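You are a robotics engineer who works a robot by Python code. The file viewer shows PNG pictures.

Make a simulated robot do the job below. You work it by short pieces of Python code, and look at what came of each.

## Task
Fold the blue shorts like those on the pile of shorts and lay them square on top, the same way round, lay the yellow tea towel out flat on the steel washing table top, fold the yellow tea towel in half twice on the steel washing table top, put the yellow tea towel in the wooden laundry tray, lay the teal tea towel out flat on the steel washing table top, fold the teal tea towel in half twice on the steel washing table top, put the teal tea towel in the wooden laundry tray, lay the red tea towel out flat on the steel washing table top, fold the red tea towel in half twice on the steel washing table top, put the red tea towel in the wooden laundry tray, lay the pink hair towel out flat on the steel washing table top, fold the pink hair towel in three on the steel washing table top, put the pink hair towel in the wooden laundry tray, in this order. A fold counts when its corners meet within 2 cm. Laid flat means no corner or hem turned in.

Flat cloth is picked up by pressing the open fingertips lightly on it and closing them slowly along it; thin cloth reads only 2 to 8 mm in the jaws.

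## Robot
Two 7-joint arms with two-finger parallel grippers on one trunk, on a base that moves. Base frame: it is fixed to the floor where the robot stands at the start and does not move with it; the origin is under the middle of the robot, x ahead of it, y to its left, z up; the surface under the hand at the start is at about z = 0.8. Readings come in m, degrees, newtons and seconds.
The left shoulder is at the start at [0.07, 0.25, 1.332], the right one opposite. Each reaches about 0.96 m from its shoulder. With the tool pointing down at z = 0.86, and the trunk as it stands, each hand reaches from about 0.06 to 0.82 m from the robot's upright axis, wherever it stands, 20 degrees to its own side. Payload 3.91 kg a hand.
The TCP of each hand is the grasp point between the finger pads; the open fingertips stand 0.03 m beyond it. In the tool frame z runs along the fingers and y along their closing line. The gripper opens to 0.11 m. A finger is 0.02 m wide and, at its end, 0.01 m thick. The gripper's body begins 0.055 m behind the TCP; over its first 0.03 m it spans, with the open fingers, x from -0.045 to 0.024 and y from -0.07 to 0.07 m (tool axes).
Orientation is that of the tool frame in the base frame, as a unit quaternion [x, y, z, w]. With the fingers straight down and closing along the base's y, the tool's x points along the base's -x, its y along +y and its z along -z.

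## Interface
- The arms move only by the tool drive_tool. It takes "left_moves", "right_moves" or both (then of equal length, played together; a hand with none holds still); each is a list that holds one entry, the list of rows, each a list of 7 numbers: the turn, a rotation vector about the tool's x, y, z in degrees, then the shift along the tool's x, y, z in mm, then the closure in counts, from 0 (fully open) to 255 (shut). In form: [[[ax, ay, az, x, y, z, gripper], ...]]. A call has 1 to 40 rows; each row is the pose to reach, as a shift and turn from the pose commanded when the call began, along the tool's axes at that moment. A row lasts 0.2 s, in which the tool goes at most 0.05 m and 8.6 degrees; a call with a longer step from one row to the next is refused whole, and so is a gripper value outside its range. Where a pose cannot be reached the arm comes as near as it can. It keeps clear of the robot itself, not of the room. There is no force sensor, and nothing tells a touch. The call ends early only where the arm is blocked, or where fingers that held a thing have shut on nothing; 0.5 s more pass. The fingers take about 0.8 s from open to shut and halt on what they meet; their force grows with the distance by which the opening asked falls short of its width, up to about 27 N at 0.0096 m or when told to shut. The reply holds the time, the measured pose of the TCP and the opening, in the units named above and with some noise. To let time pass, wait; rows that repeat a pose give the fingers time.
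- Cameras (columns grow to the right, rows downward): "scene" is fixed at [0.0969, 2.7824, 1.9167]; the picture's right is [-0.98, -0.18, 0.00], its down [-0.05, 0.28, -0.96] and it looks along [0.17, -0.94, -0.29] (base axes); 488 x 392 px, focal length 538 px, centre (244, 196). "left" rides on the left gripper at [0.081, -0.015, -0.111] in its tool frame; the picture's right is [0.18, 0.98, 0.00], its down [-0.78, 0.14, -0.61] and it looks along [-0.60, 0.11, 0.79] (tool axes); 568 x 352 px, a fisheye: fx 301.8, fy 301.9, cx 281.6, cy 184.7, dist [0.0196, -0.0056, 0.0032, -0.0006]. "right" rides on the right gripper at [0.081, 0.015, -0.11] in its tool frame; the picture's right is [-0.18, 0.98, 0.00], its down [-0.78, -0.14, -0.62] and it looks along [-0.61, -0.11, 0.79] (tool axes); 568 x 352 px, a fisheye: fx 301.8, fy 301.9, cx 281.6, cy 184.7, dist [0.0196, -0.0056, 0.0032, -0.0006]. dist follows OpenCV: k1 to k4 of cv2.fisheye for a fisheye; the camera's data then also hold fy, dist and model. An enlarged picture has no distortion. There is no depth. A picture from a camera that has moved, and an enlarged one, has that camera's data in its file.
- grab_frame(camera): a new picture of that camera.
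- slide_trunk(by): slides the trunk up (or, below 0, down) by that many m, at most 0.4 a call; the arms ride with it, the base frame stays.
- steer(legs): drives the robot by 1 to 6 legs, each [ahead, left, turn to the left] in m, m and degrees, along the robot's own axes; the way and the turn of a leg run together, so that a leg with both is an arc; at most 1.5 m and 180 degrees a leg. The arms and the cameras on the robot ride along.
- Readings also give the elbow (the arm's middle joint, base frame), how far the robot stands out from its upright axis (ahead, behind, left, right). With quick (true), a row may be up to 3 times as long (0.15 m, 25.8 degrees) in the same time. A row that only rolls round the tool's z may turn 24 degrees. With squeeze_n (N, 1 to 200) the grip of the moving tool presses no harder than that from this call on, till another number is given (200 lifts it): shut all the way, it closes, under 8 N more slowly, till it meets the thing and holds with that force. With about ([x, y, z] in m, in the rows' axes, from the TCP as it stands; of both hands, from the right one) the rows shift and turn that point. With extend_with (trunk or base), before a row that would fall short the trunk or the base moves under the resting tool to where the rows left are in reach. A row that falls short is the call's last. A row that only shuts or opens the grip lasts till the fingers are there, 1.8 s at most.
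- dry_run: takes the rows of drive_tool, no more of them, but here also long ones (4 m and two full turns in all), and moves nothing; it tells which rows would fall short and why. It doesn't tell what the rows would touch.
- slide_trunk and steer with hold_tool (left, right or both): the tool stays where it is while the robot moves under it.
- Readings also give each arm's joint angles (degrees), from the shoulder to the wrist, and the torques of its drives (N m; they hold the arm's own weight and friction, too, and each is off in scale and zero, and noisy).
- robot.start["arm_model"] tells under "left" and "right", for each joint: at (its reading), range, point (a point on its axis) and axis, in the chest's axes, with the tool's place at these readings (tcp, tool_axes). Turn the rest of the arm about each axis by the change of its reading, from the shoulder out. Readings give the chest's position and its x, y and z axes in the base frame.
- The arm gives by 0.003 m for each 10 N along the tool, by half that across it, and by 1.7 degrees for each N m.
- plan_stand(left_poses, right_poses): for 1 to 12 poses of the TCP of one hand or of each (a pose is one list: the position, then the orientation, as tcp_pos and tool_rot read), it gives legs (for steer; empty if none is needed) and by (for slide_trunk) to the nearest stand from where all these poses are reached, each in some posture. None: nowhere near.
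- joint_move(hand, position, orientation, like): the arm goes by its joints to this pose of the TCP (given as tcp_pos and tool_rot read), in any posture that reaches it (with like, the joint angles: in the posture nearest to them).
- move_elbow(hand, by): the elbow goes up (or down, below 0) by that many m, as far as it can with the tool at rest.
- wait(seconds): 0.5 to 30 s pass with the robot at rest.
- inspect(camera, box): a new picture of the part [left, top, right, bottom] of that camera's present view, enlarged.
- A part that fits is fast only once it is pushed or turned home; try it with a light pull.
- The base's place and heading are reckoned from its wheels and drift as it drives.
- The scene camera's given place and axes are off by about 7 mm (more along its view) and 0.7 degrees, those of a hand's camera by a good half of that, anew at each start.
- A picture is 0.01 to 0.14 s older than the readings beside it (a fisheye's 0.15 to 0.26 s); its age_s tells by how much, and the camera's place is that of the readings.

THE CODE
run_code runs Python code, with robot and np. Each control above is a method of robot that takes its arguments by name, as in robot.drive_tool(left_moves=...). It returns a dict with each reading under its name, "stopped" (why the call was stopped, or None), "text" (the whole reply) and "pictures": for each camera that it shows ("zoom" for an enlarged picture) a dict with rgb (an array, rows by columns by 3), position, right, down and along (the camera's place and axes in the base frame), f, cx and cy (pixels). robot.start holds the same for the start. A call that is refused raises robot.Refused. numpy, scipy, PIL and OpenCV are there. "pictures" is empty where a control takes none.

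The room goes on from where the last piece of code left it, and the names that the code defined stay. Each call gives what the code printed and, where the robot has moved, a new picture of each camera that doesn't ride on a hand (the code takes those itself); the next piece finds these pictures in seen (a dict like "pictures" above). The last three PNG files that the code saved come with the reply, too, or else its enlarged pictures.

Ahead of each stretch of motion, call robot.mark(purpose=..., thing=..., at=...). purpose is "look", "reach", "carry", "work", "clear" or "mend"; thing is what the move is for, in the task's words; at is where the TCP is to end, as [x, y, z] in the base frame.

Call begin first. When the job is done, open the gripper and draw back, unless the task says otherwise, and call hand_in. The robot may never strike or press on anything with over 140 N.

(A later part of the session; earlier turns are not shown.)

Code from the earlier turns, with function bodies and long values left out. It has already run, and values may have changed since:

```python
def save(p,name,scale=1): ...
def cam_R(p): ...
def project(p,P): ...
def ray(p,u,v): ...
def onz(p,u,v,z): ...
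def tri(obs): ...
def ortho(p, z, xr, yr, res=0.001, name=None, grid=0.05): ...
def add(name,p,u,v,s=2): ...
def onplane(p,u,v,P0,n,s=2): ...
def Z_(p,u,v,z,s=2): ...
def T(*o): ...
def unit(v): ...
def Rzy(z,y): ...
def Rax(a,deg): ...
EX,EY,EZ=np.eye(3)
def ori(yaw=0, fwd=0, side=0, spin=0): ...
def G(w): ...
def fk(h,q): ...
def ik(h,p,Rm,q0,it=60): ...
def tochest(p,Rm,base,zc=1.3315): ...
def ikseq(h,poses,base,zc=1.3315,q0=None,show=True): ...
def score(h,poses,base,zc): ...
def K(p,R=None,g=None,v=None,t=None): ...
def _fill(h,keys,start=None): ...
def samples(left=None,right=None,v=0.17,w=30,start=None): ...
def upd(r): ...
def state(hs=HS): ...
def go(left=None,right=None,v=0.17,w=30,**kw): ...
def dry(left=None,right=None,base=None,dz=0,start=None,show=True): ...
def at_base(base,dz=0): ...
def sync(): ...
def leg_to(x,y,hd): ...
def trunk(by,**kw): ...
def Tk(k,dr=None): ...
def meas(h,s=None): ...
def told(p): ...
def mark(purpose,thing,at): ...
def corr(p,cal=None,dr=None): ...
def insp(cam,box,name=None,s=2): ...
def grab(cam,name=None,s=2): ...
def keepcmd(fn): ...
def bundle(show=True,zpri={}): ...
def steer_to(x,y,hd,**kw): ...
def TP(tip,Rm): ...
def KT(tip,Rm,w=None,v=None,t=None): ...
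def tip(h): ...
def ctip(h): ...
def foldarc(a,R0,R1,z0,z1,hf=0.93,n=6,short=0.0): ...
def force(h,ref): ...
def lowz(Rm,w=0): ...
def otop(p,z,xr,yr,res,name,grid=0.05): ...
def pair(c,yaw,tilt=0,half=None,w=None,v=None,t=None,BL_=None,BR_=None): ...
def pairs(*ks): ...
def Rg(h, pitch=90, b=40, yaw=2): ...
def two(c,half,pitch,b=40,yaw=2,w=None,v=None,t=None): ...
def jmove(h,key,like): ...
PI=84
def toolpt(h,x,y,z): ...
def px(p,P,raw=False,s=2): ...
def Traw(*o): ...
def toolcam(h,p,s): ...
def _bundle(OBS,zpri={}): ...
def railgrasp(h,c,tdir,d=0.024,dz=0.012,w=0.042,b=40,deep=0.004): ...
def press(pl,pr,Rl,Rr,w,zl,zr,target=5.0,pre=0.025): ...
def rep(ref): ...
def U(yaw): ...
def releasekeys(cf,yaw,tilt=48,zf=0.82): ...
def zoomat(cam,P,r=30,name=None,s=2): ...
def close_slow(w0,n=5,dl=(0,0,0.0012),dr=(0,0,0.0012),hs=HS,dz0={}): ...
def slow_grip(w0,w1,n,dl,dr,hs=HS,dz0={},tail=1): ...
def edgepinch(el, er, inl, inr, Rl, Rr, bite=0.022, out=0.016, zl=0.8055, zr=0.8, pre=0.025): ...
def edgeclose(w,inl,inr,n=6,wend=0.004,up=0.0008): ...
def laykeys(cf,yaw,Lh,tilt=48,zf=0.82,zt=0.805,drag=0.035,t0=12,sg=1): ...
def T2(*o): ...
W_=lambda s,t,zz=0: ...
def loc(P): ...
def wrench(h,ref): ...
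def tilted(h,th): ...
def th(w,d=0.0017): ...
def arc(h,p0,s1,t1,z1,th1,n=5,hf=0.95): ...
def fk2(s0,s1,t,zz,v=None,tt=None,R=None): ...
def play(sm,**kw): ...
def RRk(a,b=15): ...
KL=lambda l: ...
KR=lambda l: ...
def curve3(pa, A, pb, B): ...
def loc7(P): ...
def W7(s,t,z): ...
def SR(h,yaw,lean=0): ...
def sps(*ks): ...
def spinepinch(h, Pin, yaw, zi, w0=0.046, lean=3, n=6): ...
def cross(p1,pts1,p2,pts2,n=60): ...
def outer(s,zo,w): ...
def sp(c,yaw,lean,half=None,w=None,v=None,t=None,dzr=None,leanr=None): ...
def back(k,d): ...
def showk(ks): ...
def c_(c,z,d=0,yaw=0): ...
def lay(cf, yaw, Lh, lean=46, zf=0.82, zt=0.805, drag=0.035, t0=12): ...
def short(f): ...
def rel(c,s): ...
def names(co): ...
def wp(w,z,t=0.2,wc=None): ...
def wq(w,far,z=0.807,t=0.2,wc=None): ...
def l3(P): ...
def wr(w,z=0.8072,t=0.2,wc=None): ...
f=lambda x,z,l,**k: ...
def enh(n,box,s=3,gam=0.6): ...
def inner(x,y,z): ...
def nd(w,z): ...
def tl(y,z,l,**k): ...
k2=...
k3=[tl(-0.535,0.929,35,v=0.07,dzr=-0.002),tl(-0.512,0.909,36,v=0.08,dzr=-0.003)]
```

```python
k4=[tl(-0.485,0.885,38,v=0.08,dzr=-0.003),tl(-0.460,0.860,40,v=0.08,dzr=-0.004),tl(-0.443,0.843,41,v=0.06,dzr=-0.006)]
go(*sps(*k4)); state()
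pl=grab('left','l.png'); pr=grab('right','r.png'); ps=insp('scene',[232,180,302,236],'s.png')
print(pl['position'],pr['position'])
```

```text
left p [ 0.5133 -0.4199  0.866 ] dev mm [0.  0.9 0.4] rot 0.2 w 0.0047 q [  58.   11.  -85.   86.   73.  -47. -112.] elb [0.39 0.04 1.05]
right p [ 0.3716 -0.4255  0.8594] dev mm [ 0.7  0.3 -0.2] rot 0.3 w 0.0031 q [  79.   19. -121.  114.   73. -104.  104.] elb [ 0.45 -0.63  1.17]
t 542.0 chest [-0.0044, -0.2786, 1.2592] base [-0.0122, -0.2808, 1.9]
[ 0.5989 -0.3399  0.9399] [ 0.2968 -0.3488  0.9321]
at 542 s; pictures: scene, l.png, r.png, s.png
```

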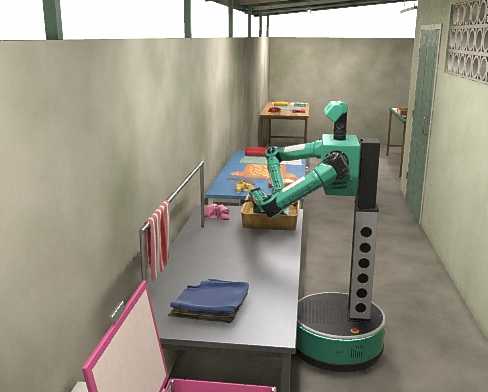

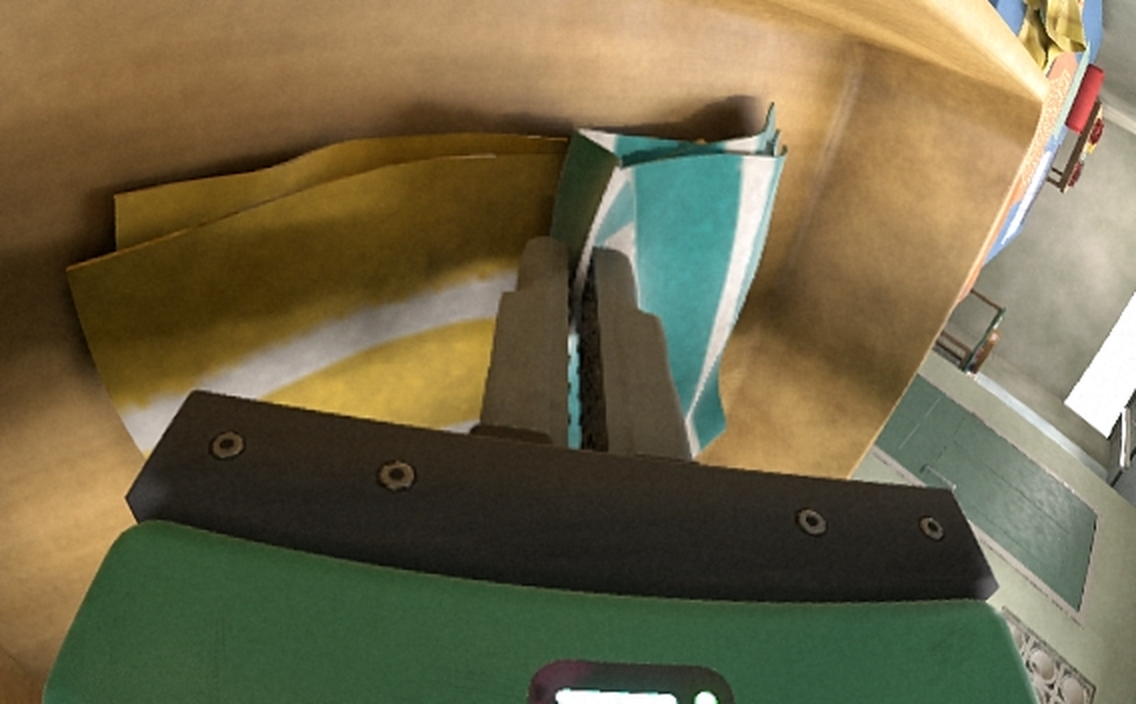

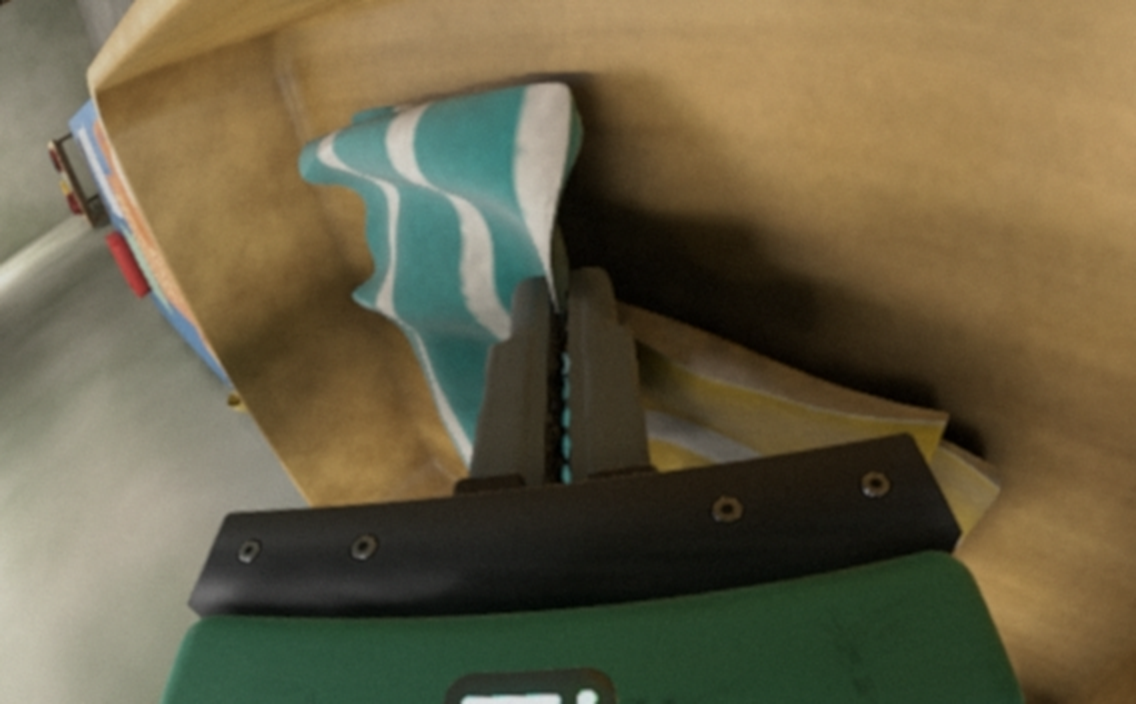

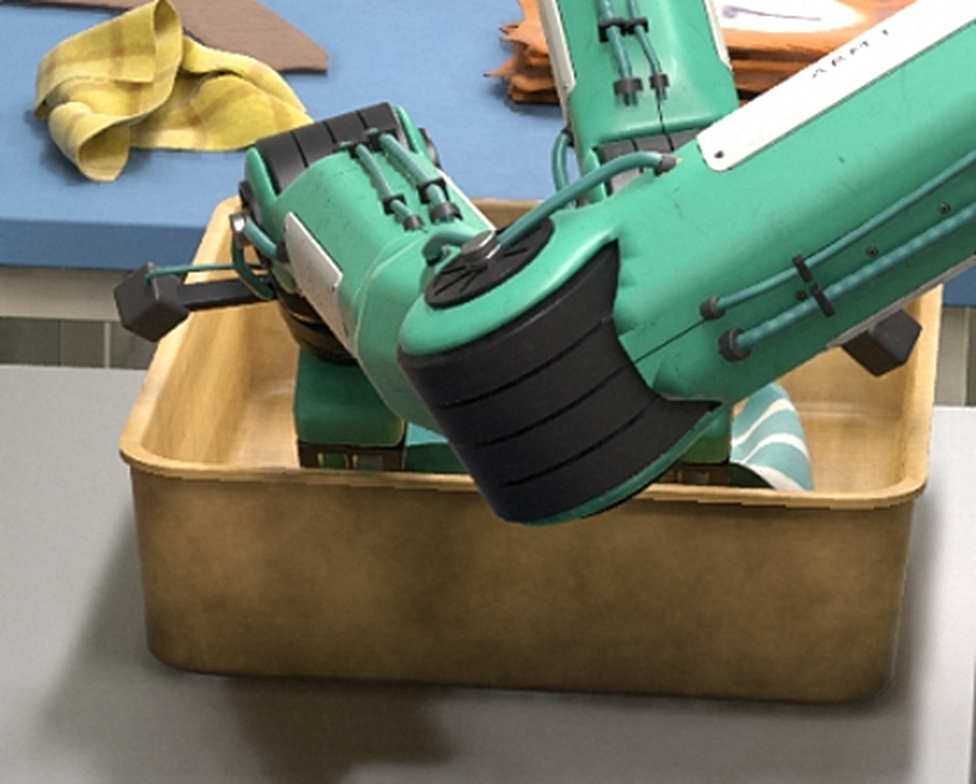

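```python
mark('clear','teal tea towel',[0.51,-0.37,1.0])
k5=[tl(-0.439,0.843,41,w=0.02,t=0.6),tl(-0.415,0.858,39,w=0.028,v=0.07),tl(-0.40,0.905,25,w=0.03),tl(-0.42,0.965,8,w=0.04)]
go(*sps(*k5)); state()
pl=grab('left','l.png'); pr=grab('right','r.png'); ps=insp('scene',[232,180,302,236],'s.png')
```

```text
left p [ 0.512  -0.4143  0.994 ] dev mm [-1.  -1.  -0.7] rot 0.3 w 0.0398 q [ 79.   1. -88.  85.  80. -83. -96.] elb [ 0.45 -0.03  1.18]
right p [ 0.3701 -0.4197  0.9877] dev mm [-0.5 -1.4 -1. ] rot 0.3 w 0.0406 q [  92.   40. -107.  134.   80.  -86.   95.] elb [ 0.4  -0.76  1.26]
t 545.4 chest [-0.0044, -0.2799, 1.2571] base [-0.0123, -0.2809, 1.9]
at 545 s; pictures: scene, l.png, r.png, s.png
```

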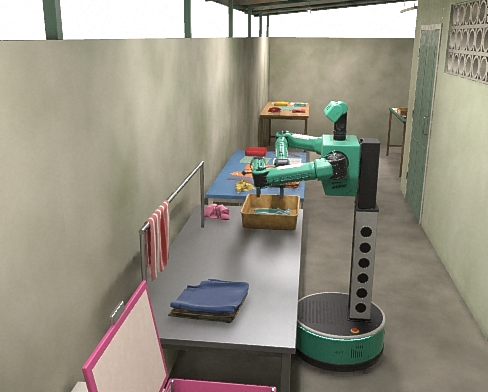

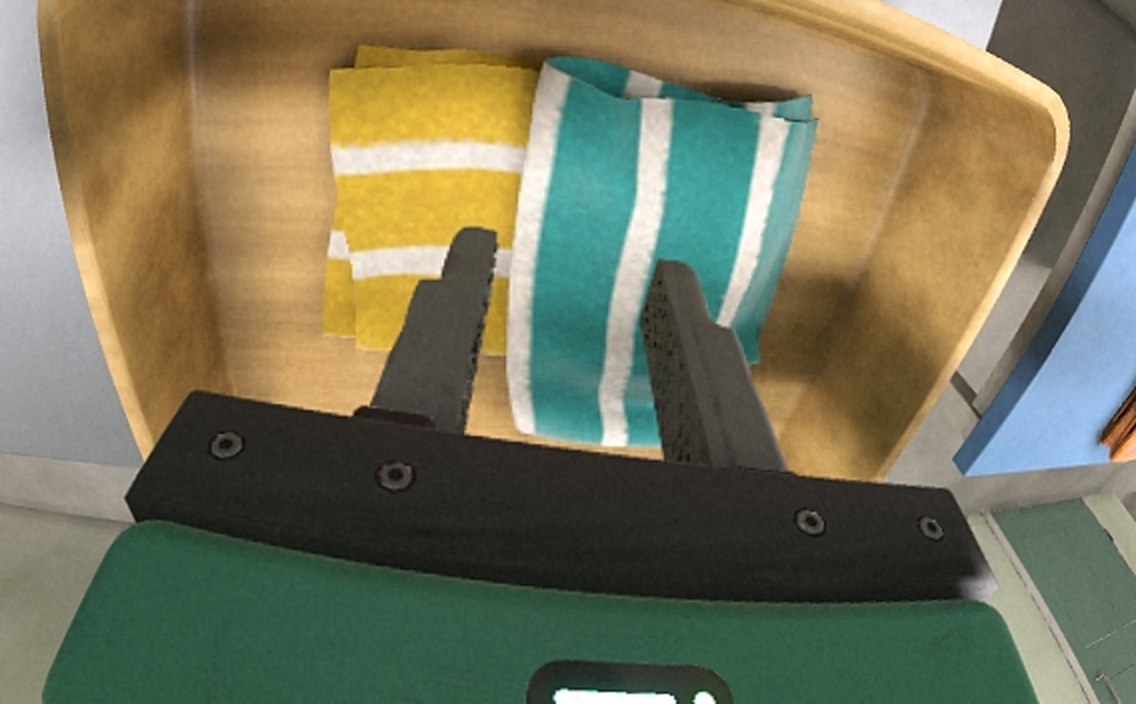

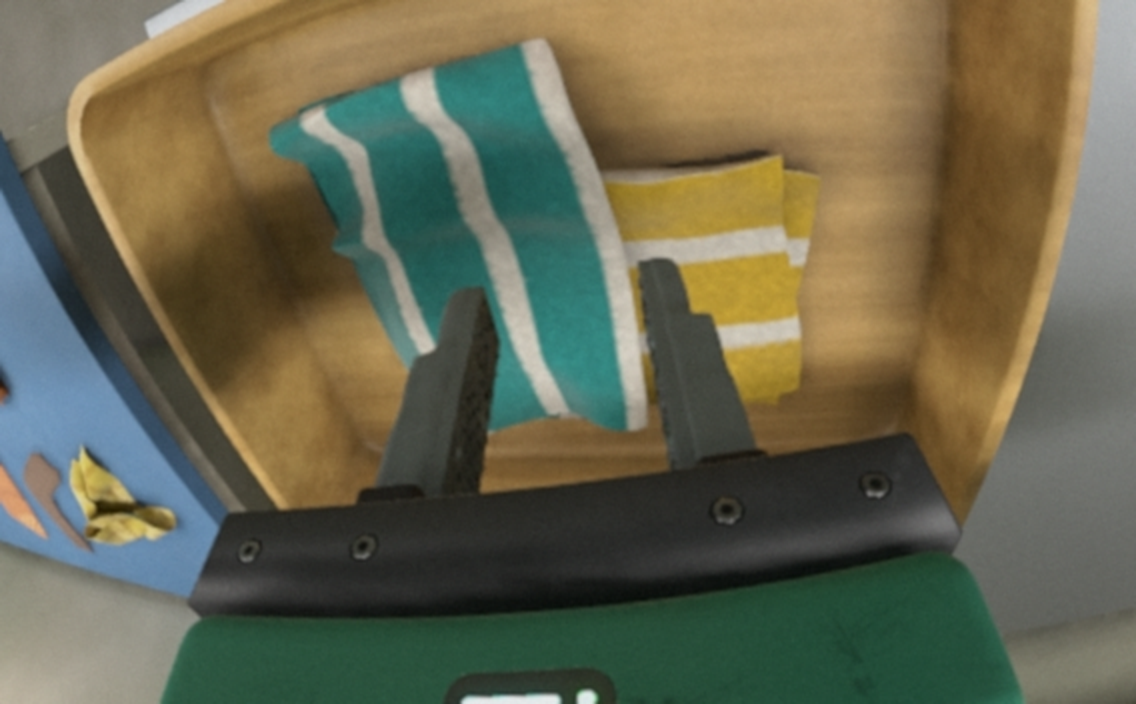

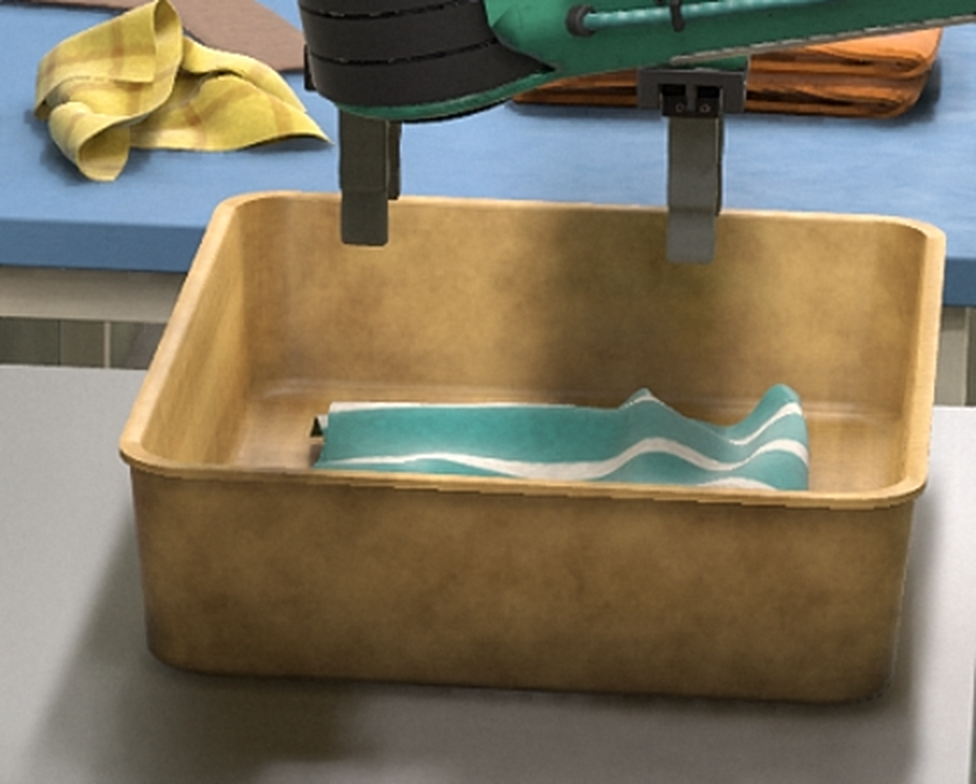

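```python
pz=insp('left',[355,30,425,90],'z.png'); pz2=insp('right',[120,30,220,140],'z2.png')
ps=insp('scene',[135,180,195,290],'s.png')
TRAY2L,TRAY2R=pl,pr
```

```text
at 545 s; pictures: z.png, z2.png, s.png
```

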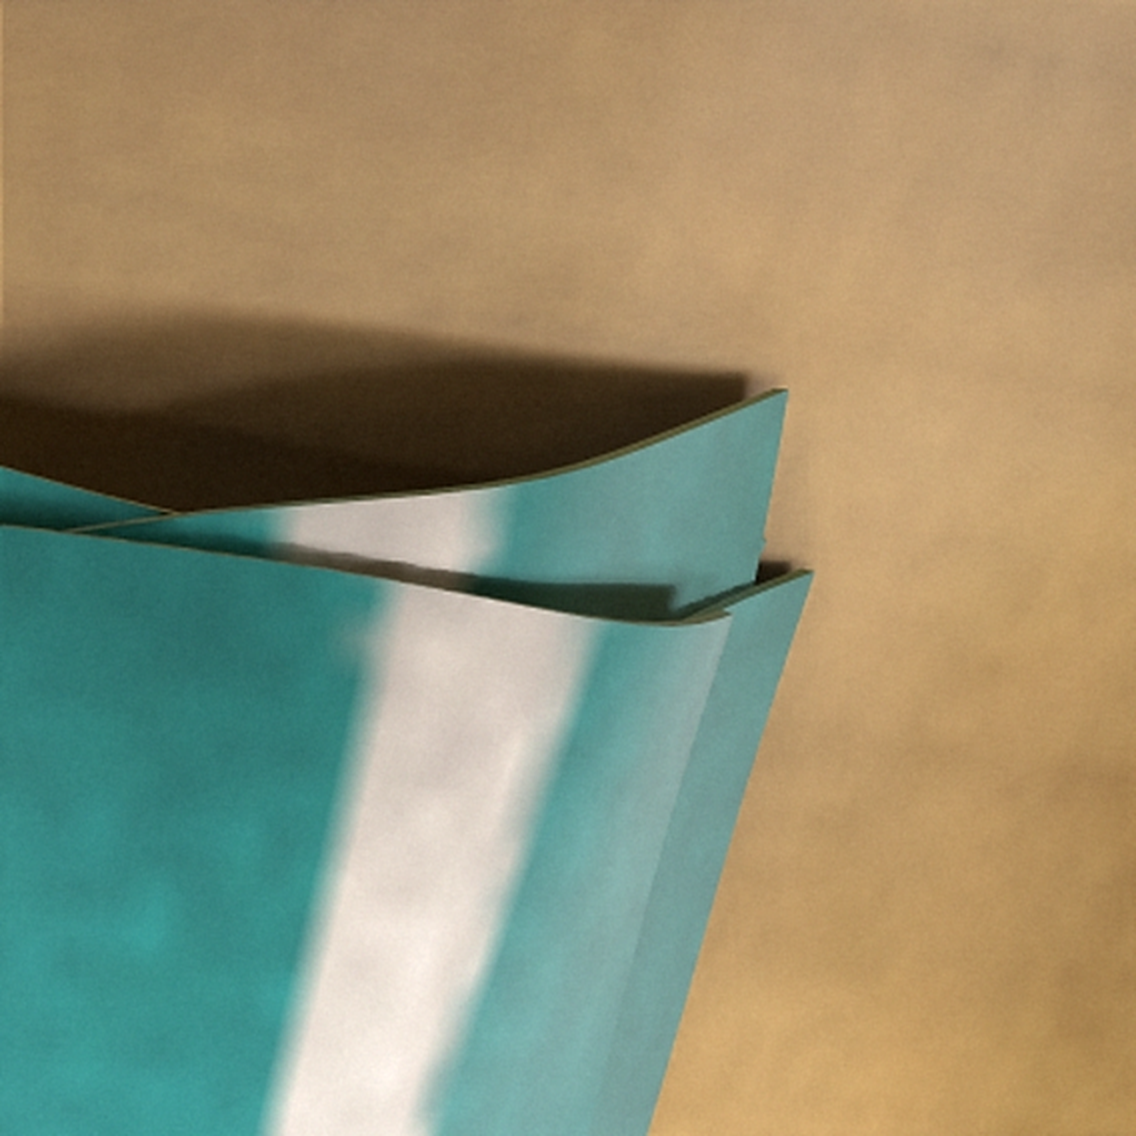

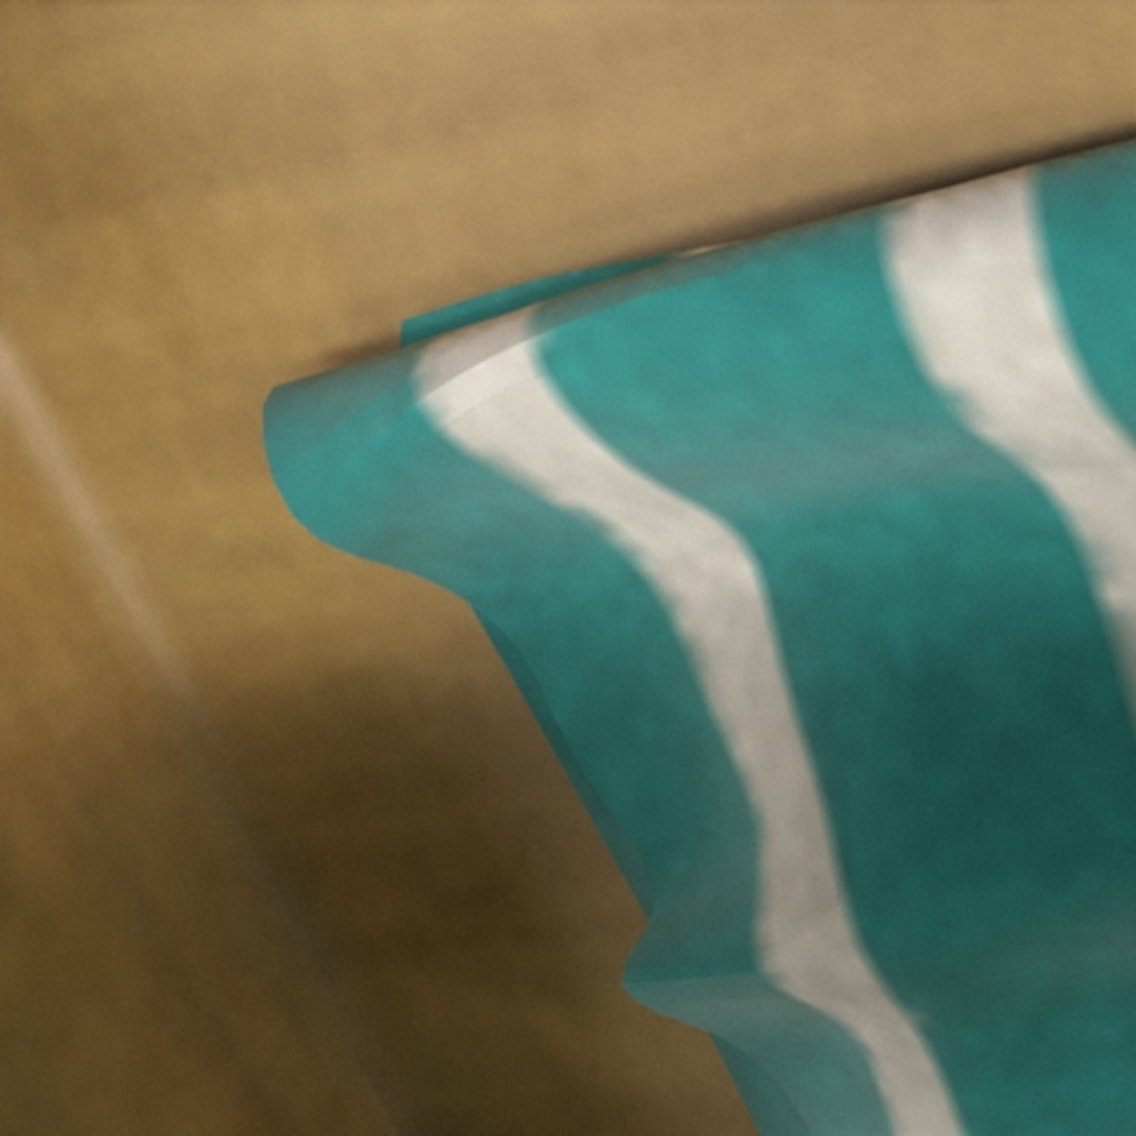

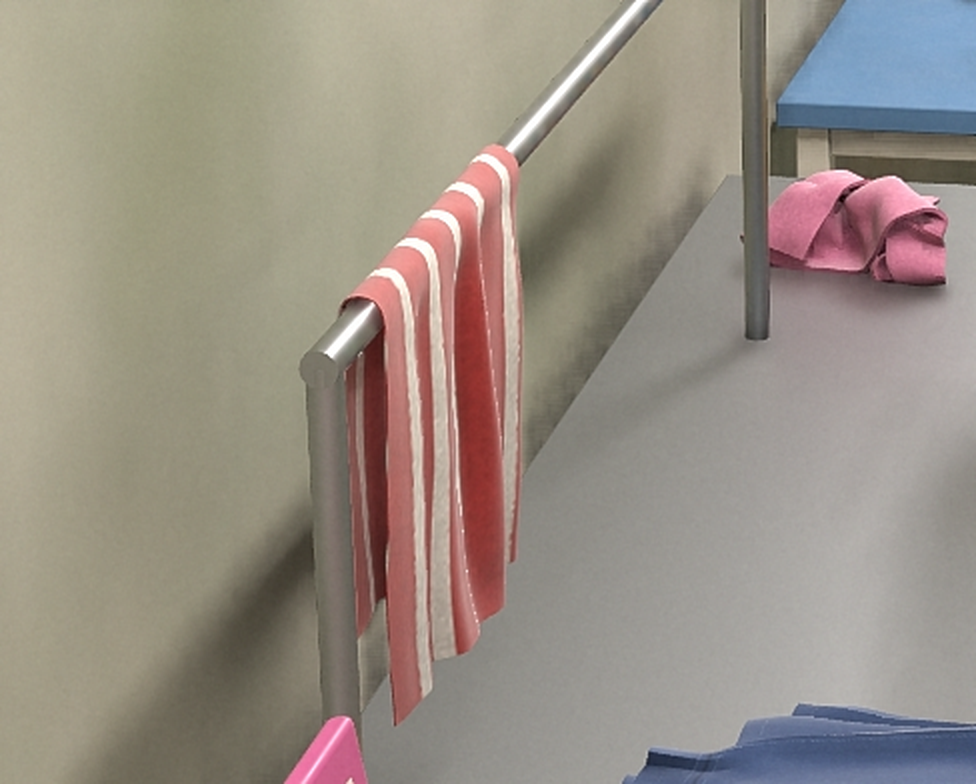

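```python
for n,a in [('L1',(765,540)),('L2',(787,390)),('L3',(812,572)),('L4',(730,615))]: print(n,Z_(pz,*a,0.818).round(4))
print('PI',PI)
cL=np.array([0.776,0.887,0.970]); cR=np.array([0.788,0.607,0.957])
for h,c,td in (('left',cL,[-0.12,-1,0]),('right',cR,[-0.12,1,0])):
    ks=railgrasp(h,c,td,deep=0.002,w=0.04)
    for k in [back(ks[0],0.05)]+ks:
        print(h,k['p'].round(3))
    print(ks[0]['R'].round(2))
    Rm=ks[1]['R']; 
    for k in [back(ks[0],0.05)]+ks:
        pts=[k['p']+Rm@np.array([x,y,z]) for x in np.linspace(-0.045,0.024,4) for y in np.linspace(-0.07,0.07,15) for z in (-0.055,-0.085)]
        fp=[k['p']+Rm@np.array([x,y,z]) for x in (-0.01,0.01) for y in (-0.035,0.035) for z in np.linspace(-0.055,0.03,8)]
        cam=k['p']+Rm@np.array([0.081,-0.015 if h=='left' else 0.015,-0.111])
        d=lambda P:np.hypot(P[0]-0.783,P[1]-0.944)-0.012
        print('  post clearance body %.3f fingers %.3f cam %.3f'%(min(map(d,pts)),min(map(d,fp)),d(cam)),'minz',min(p[2] for p in pts).round(3),cam.round(3))
```

```text
L1 [ 0.5474 -0.5633  0.818 ]
L2 [ 0.5573 -0.5596  0.818 ]
L3 [ 0.546  -0.5683  0.818 ]
L4 [ 0.542  -0.5632  0.818 ]
PI 84
left [0.712 0.939 0.989]
left [0.751 0.908 0.985]
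left [0.752 0.882 0.984]
[[-0.1   0.61  0.78]
 [-0.    0.79 -0.62]
 [-0.99 -0.07 -0.08]]
  post clearance body 0.092 fingers 0.013 cam 0.171 minz 0.965 [0.608 0.995 0.918]
  post clearance body 0.042 fingers 0.001 cam 0.126 minz 0.961 [0.647 0.964 0.914]
  post clearance body 0.026 fingers 0.021 cam 0.124 minz 0.96 [0.647 0.938 0.914]
right [0.728 0.551 0.976]
right [0.765 0.584 0.972]
right [0.765 0.611 0.971]
[[-0.1  -0.67  0.74]
 [-0.    0.74  0.67]
 [-0.99  0.07 -0.08]]
  post clearance body 0.390 fingers 0.339 cam 0.470 minz 0.952 [0.627 0.487 0.905]
  post clearance body 0.347 fingers 0.302 cam 0.427 minz 0.948 [0.664 0.521 0.901]
  post clearance body 0.321 fingers 0.276 cam 0.402 minz 0.947 [0.665 0.547 0.901]
at 545 s; pictures: none, as the robot has not moved
```

```python
yb=-0.281+0.047
fin=two([0.64,yb,1.05],0.19,84,40,w=0.042)
mid=two([0.56,yb-0.03,1.04],0.165,48,36,w=0.042)
L=[KT([0.53,-0.30,1.01],SR('left',-10,12),w=0.042),mid[0],fin[0]]
R=[KT([0.43,-0.43,1.01],Rg('right',18,12),w=0.042),mid[1],fin[1]]
r=dry(L,R)
if 'every row' in r['text']:
    mark('reach','red tea towel',[0.752,0.882,0.984])
    go(L,R,w=40,v=0.2); state()
    steer_to(-0.045,0.70,2.0); state()
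    pl=grab('left','l.png'); pr=grab('right','r.png')
```

```text
36 rows: every row is in reach
left p [ 0.6092 -0.0262  1.0509] dev mm [-0.6 -0.5 -1.5] rot 0.3 w 0.0429 q [ 34.  59. -50. 110.  36.  -4.  30.] elb [0.18 0.31 1.08]
right p [ 0.6242 -0.4437  1.0524] dev mm [-0.3  0.3 -0. ] rot 0.3 w 0.0406 q [ 41.  58. -59. 112. -11.  -8.  78.] elb [ 0.24 -0.85  1.09]
t 551.6 chest [-0.0057, -0.2779, 1.2582] base [-0.0123, -0.2809, 1.9]
left p [0.584  0.9506 1.0514] dev mm [0. 0. 0.] rot 0.0 w 0.0429 q [ 35.  59. -50. 110.  36.  -4.  30.] elb [0.16 1.29 1.08]
right p [0.5962 0.5326 1.0526] dev mm [0. 0. 0.] rot 0.0 w 0.0406 q [ 41.  58. -59. 112. -11.  -9.  78.] elb [0.21 0.13 1.09]
t 556.9 chest [-0.0251, 0.7032, 1.2582] base [-0.0275, 0.7024, 1.4]
at 557 s; pictures: scene, l.png, r.png
```

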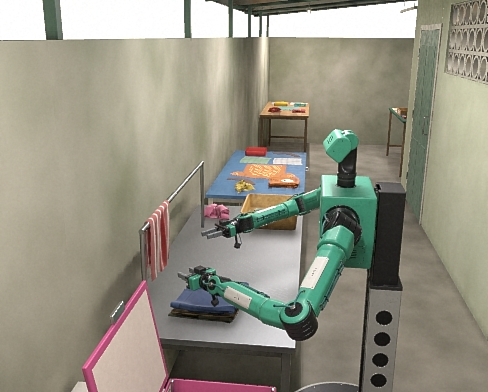

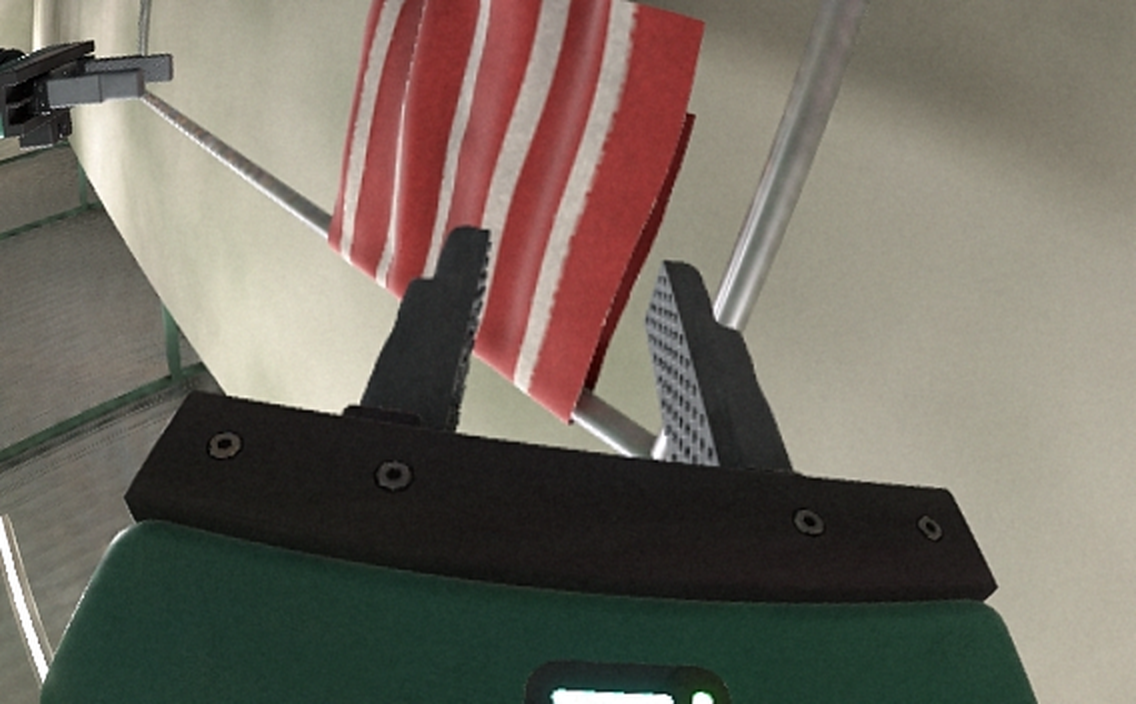

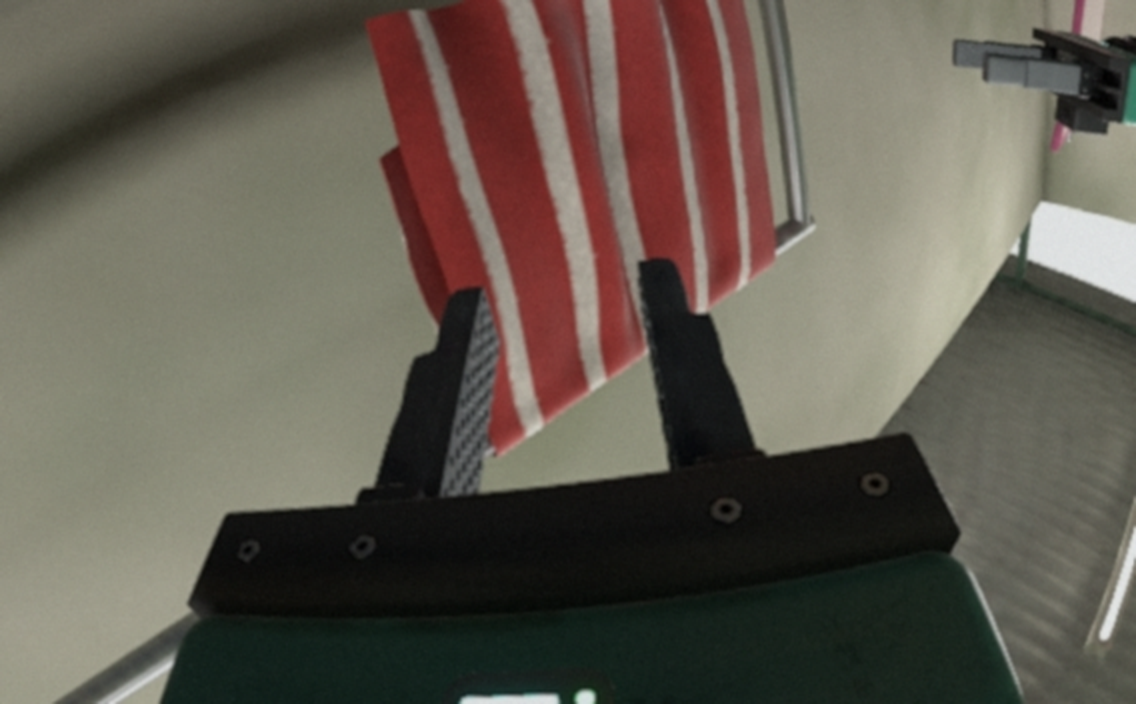

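```python
RL0,RR0=pl,pr
print('top L',T((pl,568,424),(pr,776,260)))
print('top R',T((pl,329,244),(pr,494,457)))
print('post top',T((pl,655,455),(pr,805,228)))
for x in (0.77,0.78,0.79): print(x,'fL',onplane(pl,704,21,[x,0,0],EX).round(3),'fR',onplane(pr,366,20,[x,0,0],EX).round(3),'post',onplane(pl,800,150,[x,0,0],EX).round(3))
for x in (0.80,0.81): print(x,'bL',onplane(pl,694,114,[x,0,0],EX).round(3),'bR',onplane(pr,380,158,[x,0,0],EX).round(3))
ps=insp('scene',[135,195,185,285],'s.png')
```

```text
top L (array([0.7571, 0.8708, 1.2092]), [0.0062, 0.0062])
top R (array([0.7753, 0.5761, 1.2143]), [0.0051, 0.0051])
post top (array([0.7618, 0.9285, 1.1994]), [0.0028, 0.0028])
0.77 fL [0.77  0.867 0.969] fR [0.77  0.59  0.949] post [0.77  0.935 1.013]
0.78 fL [0.78  0.862 0.968] fR [0.78  0.594 0.948] post [0.78  0.933 1.014]
0.79 fL [0.79  0.858 0.967] fR [0.79  0.599 0.947] post [0.79  0.93  1.015]
0.8 bL [0.8   0.864 1.019] bR [0.8   0.586 1.019]
0.81 bL [0.81  0.859 1.02 ] bR [0.81  0.589 1.02 ]
at 557 s; pictures: s.png
```

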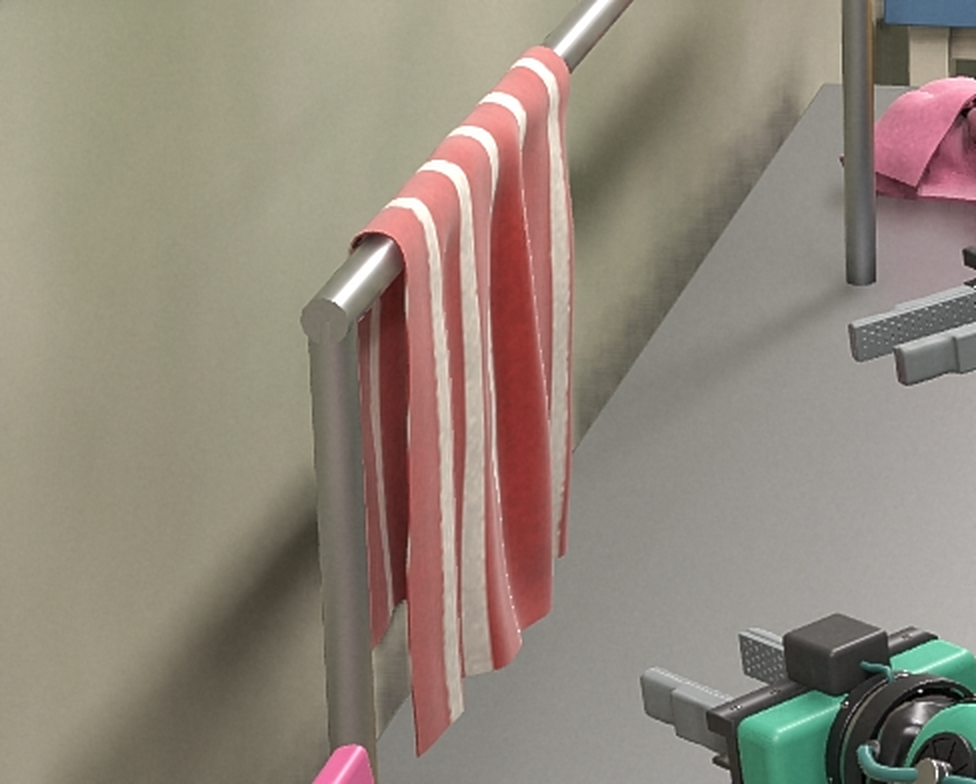

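```python
PI=80
cL=np.array([0.755,0.874,0.970]); cR=np.array([0.768,0.589,0.949])
kL=railgrasp('left',cL,[-0.12,-1,0],deep=0.002,w=0.038); kR=railgrasp('right',cR,[-0.12,1,0],deep=0.002,w=0.04)
bl=back(kL[0],0.05); bl['p']=bl['p']+[0,-0.004,-0.01]
br=back(kR[0],0.05)
mark('reach','red tea towel',kL[1]['p'])
r=dry([bl]+kL,[br]+kR)
go([bl],[br],v=0.12); state()
pl=grab('left','l.png'); pr=grab('right','r.png'); ps=insp('scene',[135,235,205,305],'s.png')
```

```text
11 rows: every row is in reach
left p [0.6918 0.9223 0.9831] dev mm [ 0.   0.6 -0.1] rot 0.3 w 0.0367 q [ 53.  47. -72.  87.  39.   4.  32.] elb [0.26 1.24 1.09]
right p [0.7082 0.5334 0.972 ] dev mm [-0.4  0.6 -0.2] rot 0.3 w 0.0406 q [ 48.  45. -66.  85.  -9.   5.  77.] elb [0.28 0.19 1.07]
t 558.6 chest [-0.0238, 0.7035, 1.2582] base [-0.0275, 0.7023, 1.4]
at 559 s; pictures: scene, l.png, r.png, s.png
```

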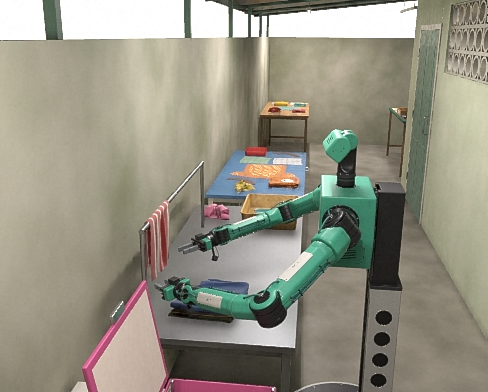

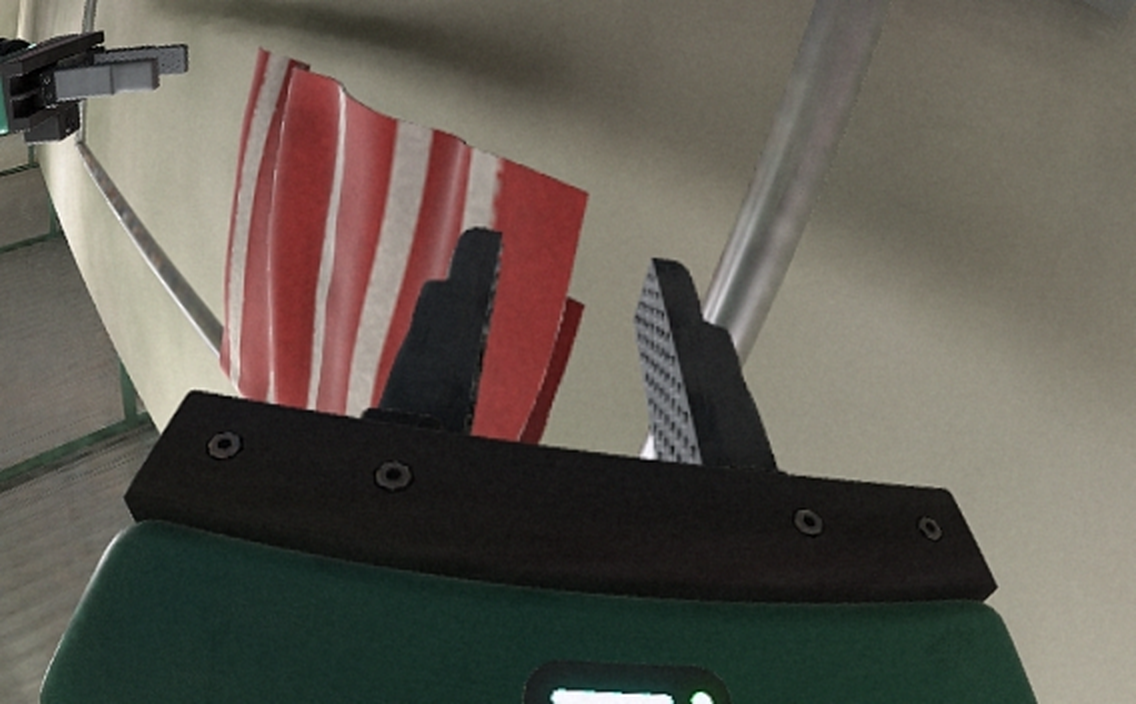

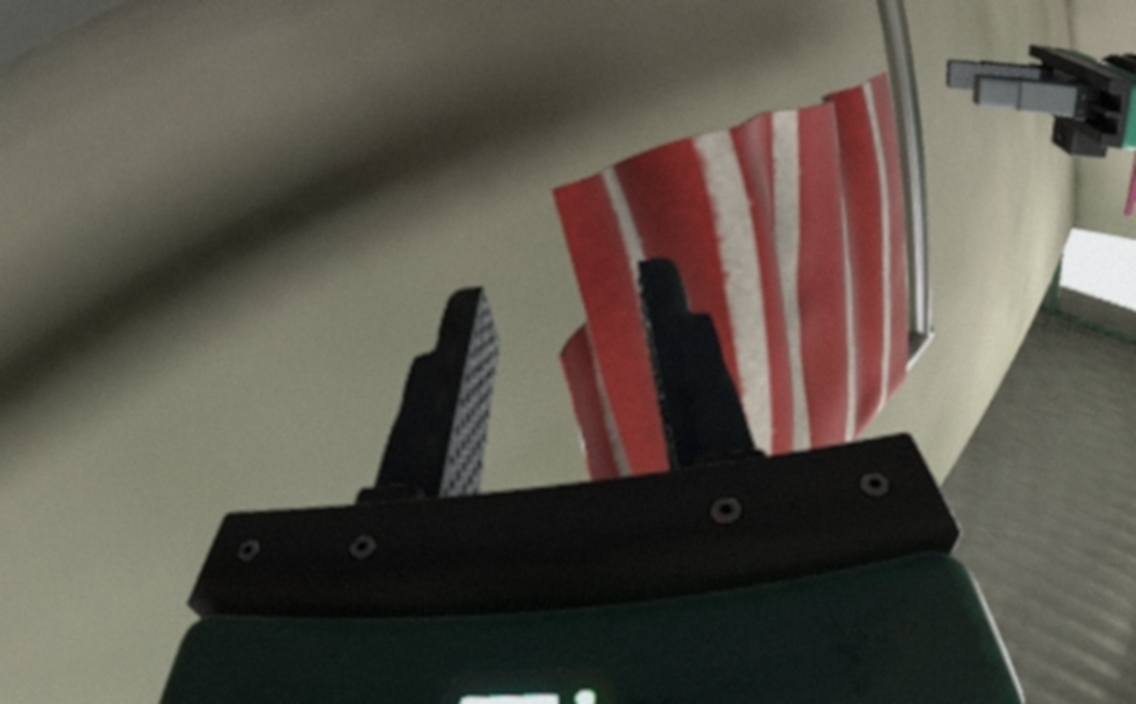

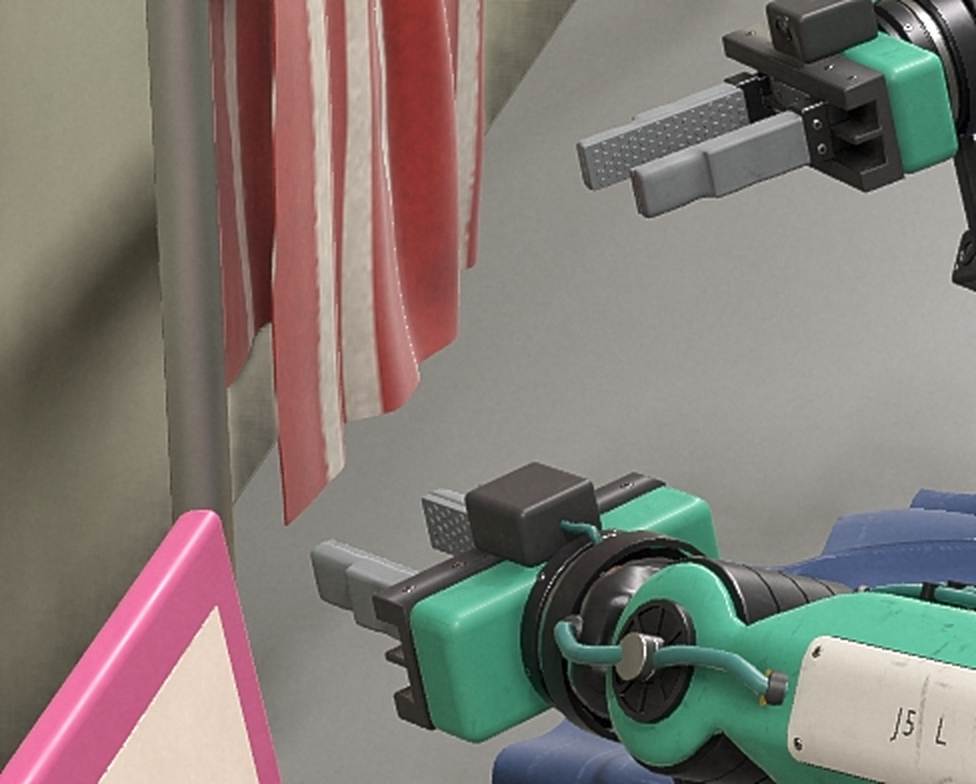

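```python
print('fL cross',T((pl,589,193),(pr,885,73)),' own',T((pl,589,193),(RL0,704,21)))
print('fR cross',T((pl,262,48),(pr,552,190)),' own',T((pr,552,190),(RR0,366,20)))
print('stripeL',T((pl,502,158),(pr,871,81)))
print('stripeR',T((pl,273,52),(pr,602,172)),T((pl,291,60),(pr,614,166)))
print('bL own',T((pl,585,305),(RL0,694,114)),'bR own',T((pr,560,354),(RR0,380,158)))
for x in (0.755,0.765,0.775): print(x,onplane(pl,589,193,[x,0,0],EX).round(4),onplane(pr,552,190,[x,0,0],EX).round(4))
# post: vertical line from two views
def azim(p,u_,v_):
    a=onplane(p,u_,v_,[0.76,0,0],EX); return corr(p)['position'][:2],a[:2]
o1,a1=azim(pl,785,170); o2,a2=azim(pr,905,100)
t=np.linalg.solve(np.array([a1-o1,-(a2-o2)]).T,o2-o1); print('post',o1+(a1-o1)*t[0])
o3,a3=azim(RL0,800,150); t=np.linalg.solve(np.array([a1-o1,-(a3-o3)]).T,o3-o1); print('post own',o1+(a1-o1)*t[0])
```

```text
fL cross (array([0.7613, 0.8747, 0.9637]), [0.0057, 0.0057])  own (array([0.7621, 0.8721, 0.9695]), [0.001, 0.001])
fR cross (array([0.7793, 0.5962, 0.9561]), [0.0068, 0.0068])  own (array([0.7755, 0.5924, 0.9482]), [0.0002, 0.0002])
stripeL (array([0.757 , 0.838 , 0.9635]), [0.0058, 0.0058])
stripeR (array([0.776 , 0.6189, 0.9566]), [0.0062, 0.0062]) (array([0.7828, 0.632 , 0.9589]), [0.0068, 0.0068])
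bL own (array([0.7849, 0.8722, 1.0178]), [0.0014, 0.0014]) bR own (array([0.7932, 0.5837, 1.0173]), [0.0007, 0.0007])
0.755 [0.755  0.8774 0.968 ] [0.755  0.578  0.9427]
0.765 [0.765  0.8715 0.9704] [0.765  0.5851 0.9454]
0.775 [0.775  0.8657 0.9729] [0.775  0.5922 0.948 ]
post [0.7714 0.9308]
post own [-2.1123  1.6485]
at 559 s; pictures: none, as the robot has not moved
```

```python
cL=np.array([0.762,0.873,0.9695]); cR=np.array([0.777,0.5935,0.9485])
kL=railgrasp('left',cL,[-0.13,-1,0],deep=0.002,w=0.038); kR=railgrasp('right',cR,[-0.13,1,0],deep=0.002,w=0.04)
kL[0]['p']=kL[0]['p']+np.array([-0.0015,-0.012,0])
go(kL,kR); state()
pl=grab('left','l.png'); pr=grab('right','r.png'); ps=insp('scene',[135,235,205,305],'s.png')
```

```text
left p [0.7376 0.8691 0.9857] dev mm [0.  1.4 0.2] rot 0.2 w 0.0367 q [ 57.  37. -73.  79.  39.   2.  33.] elb [0.31 1.19 1.08]
right p [0.7545 0.5972 0.9646] dev mm [ 0.5 -0.1  0.1] rot 0.2 w 0.0406 q [ 53.  34. -69.  74.  -9.   4.  76.] elb [0.33 0.25 1.06]
t 561.3 chest [-0.0234, 0.7036, 1.2582] base [-0.0275, 0.7023, 1.4]
at 561 s; pictures: scene, l.png, r.png, s.png
```

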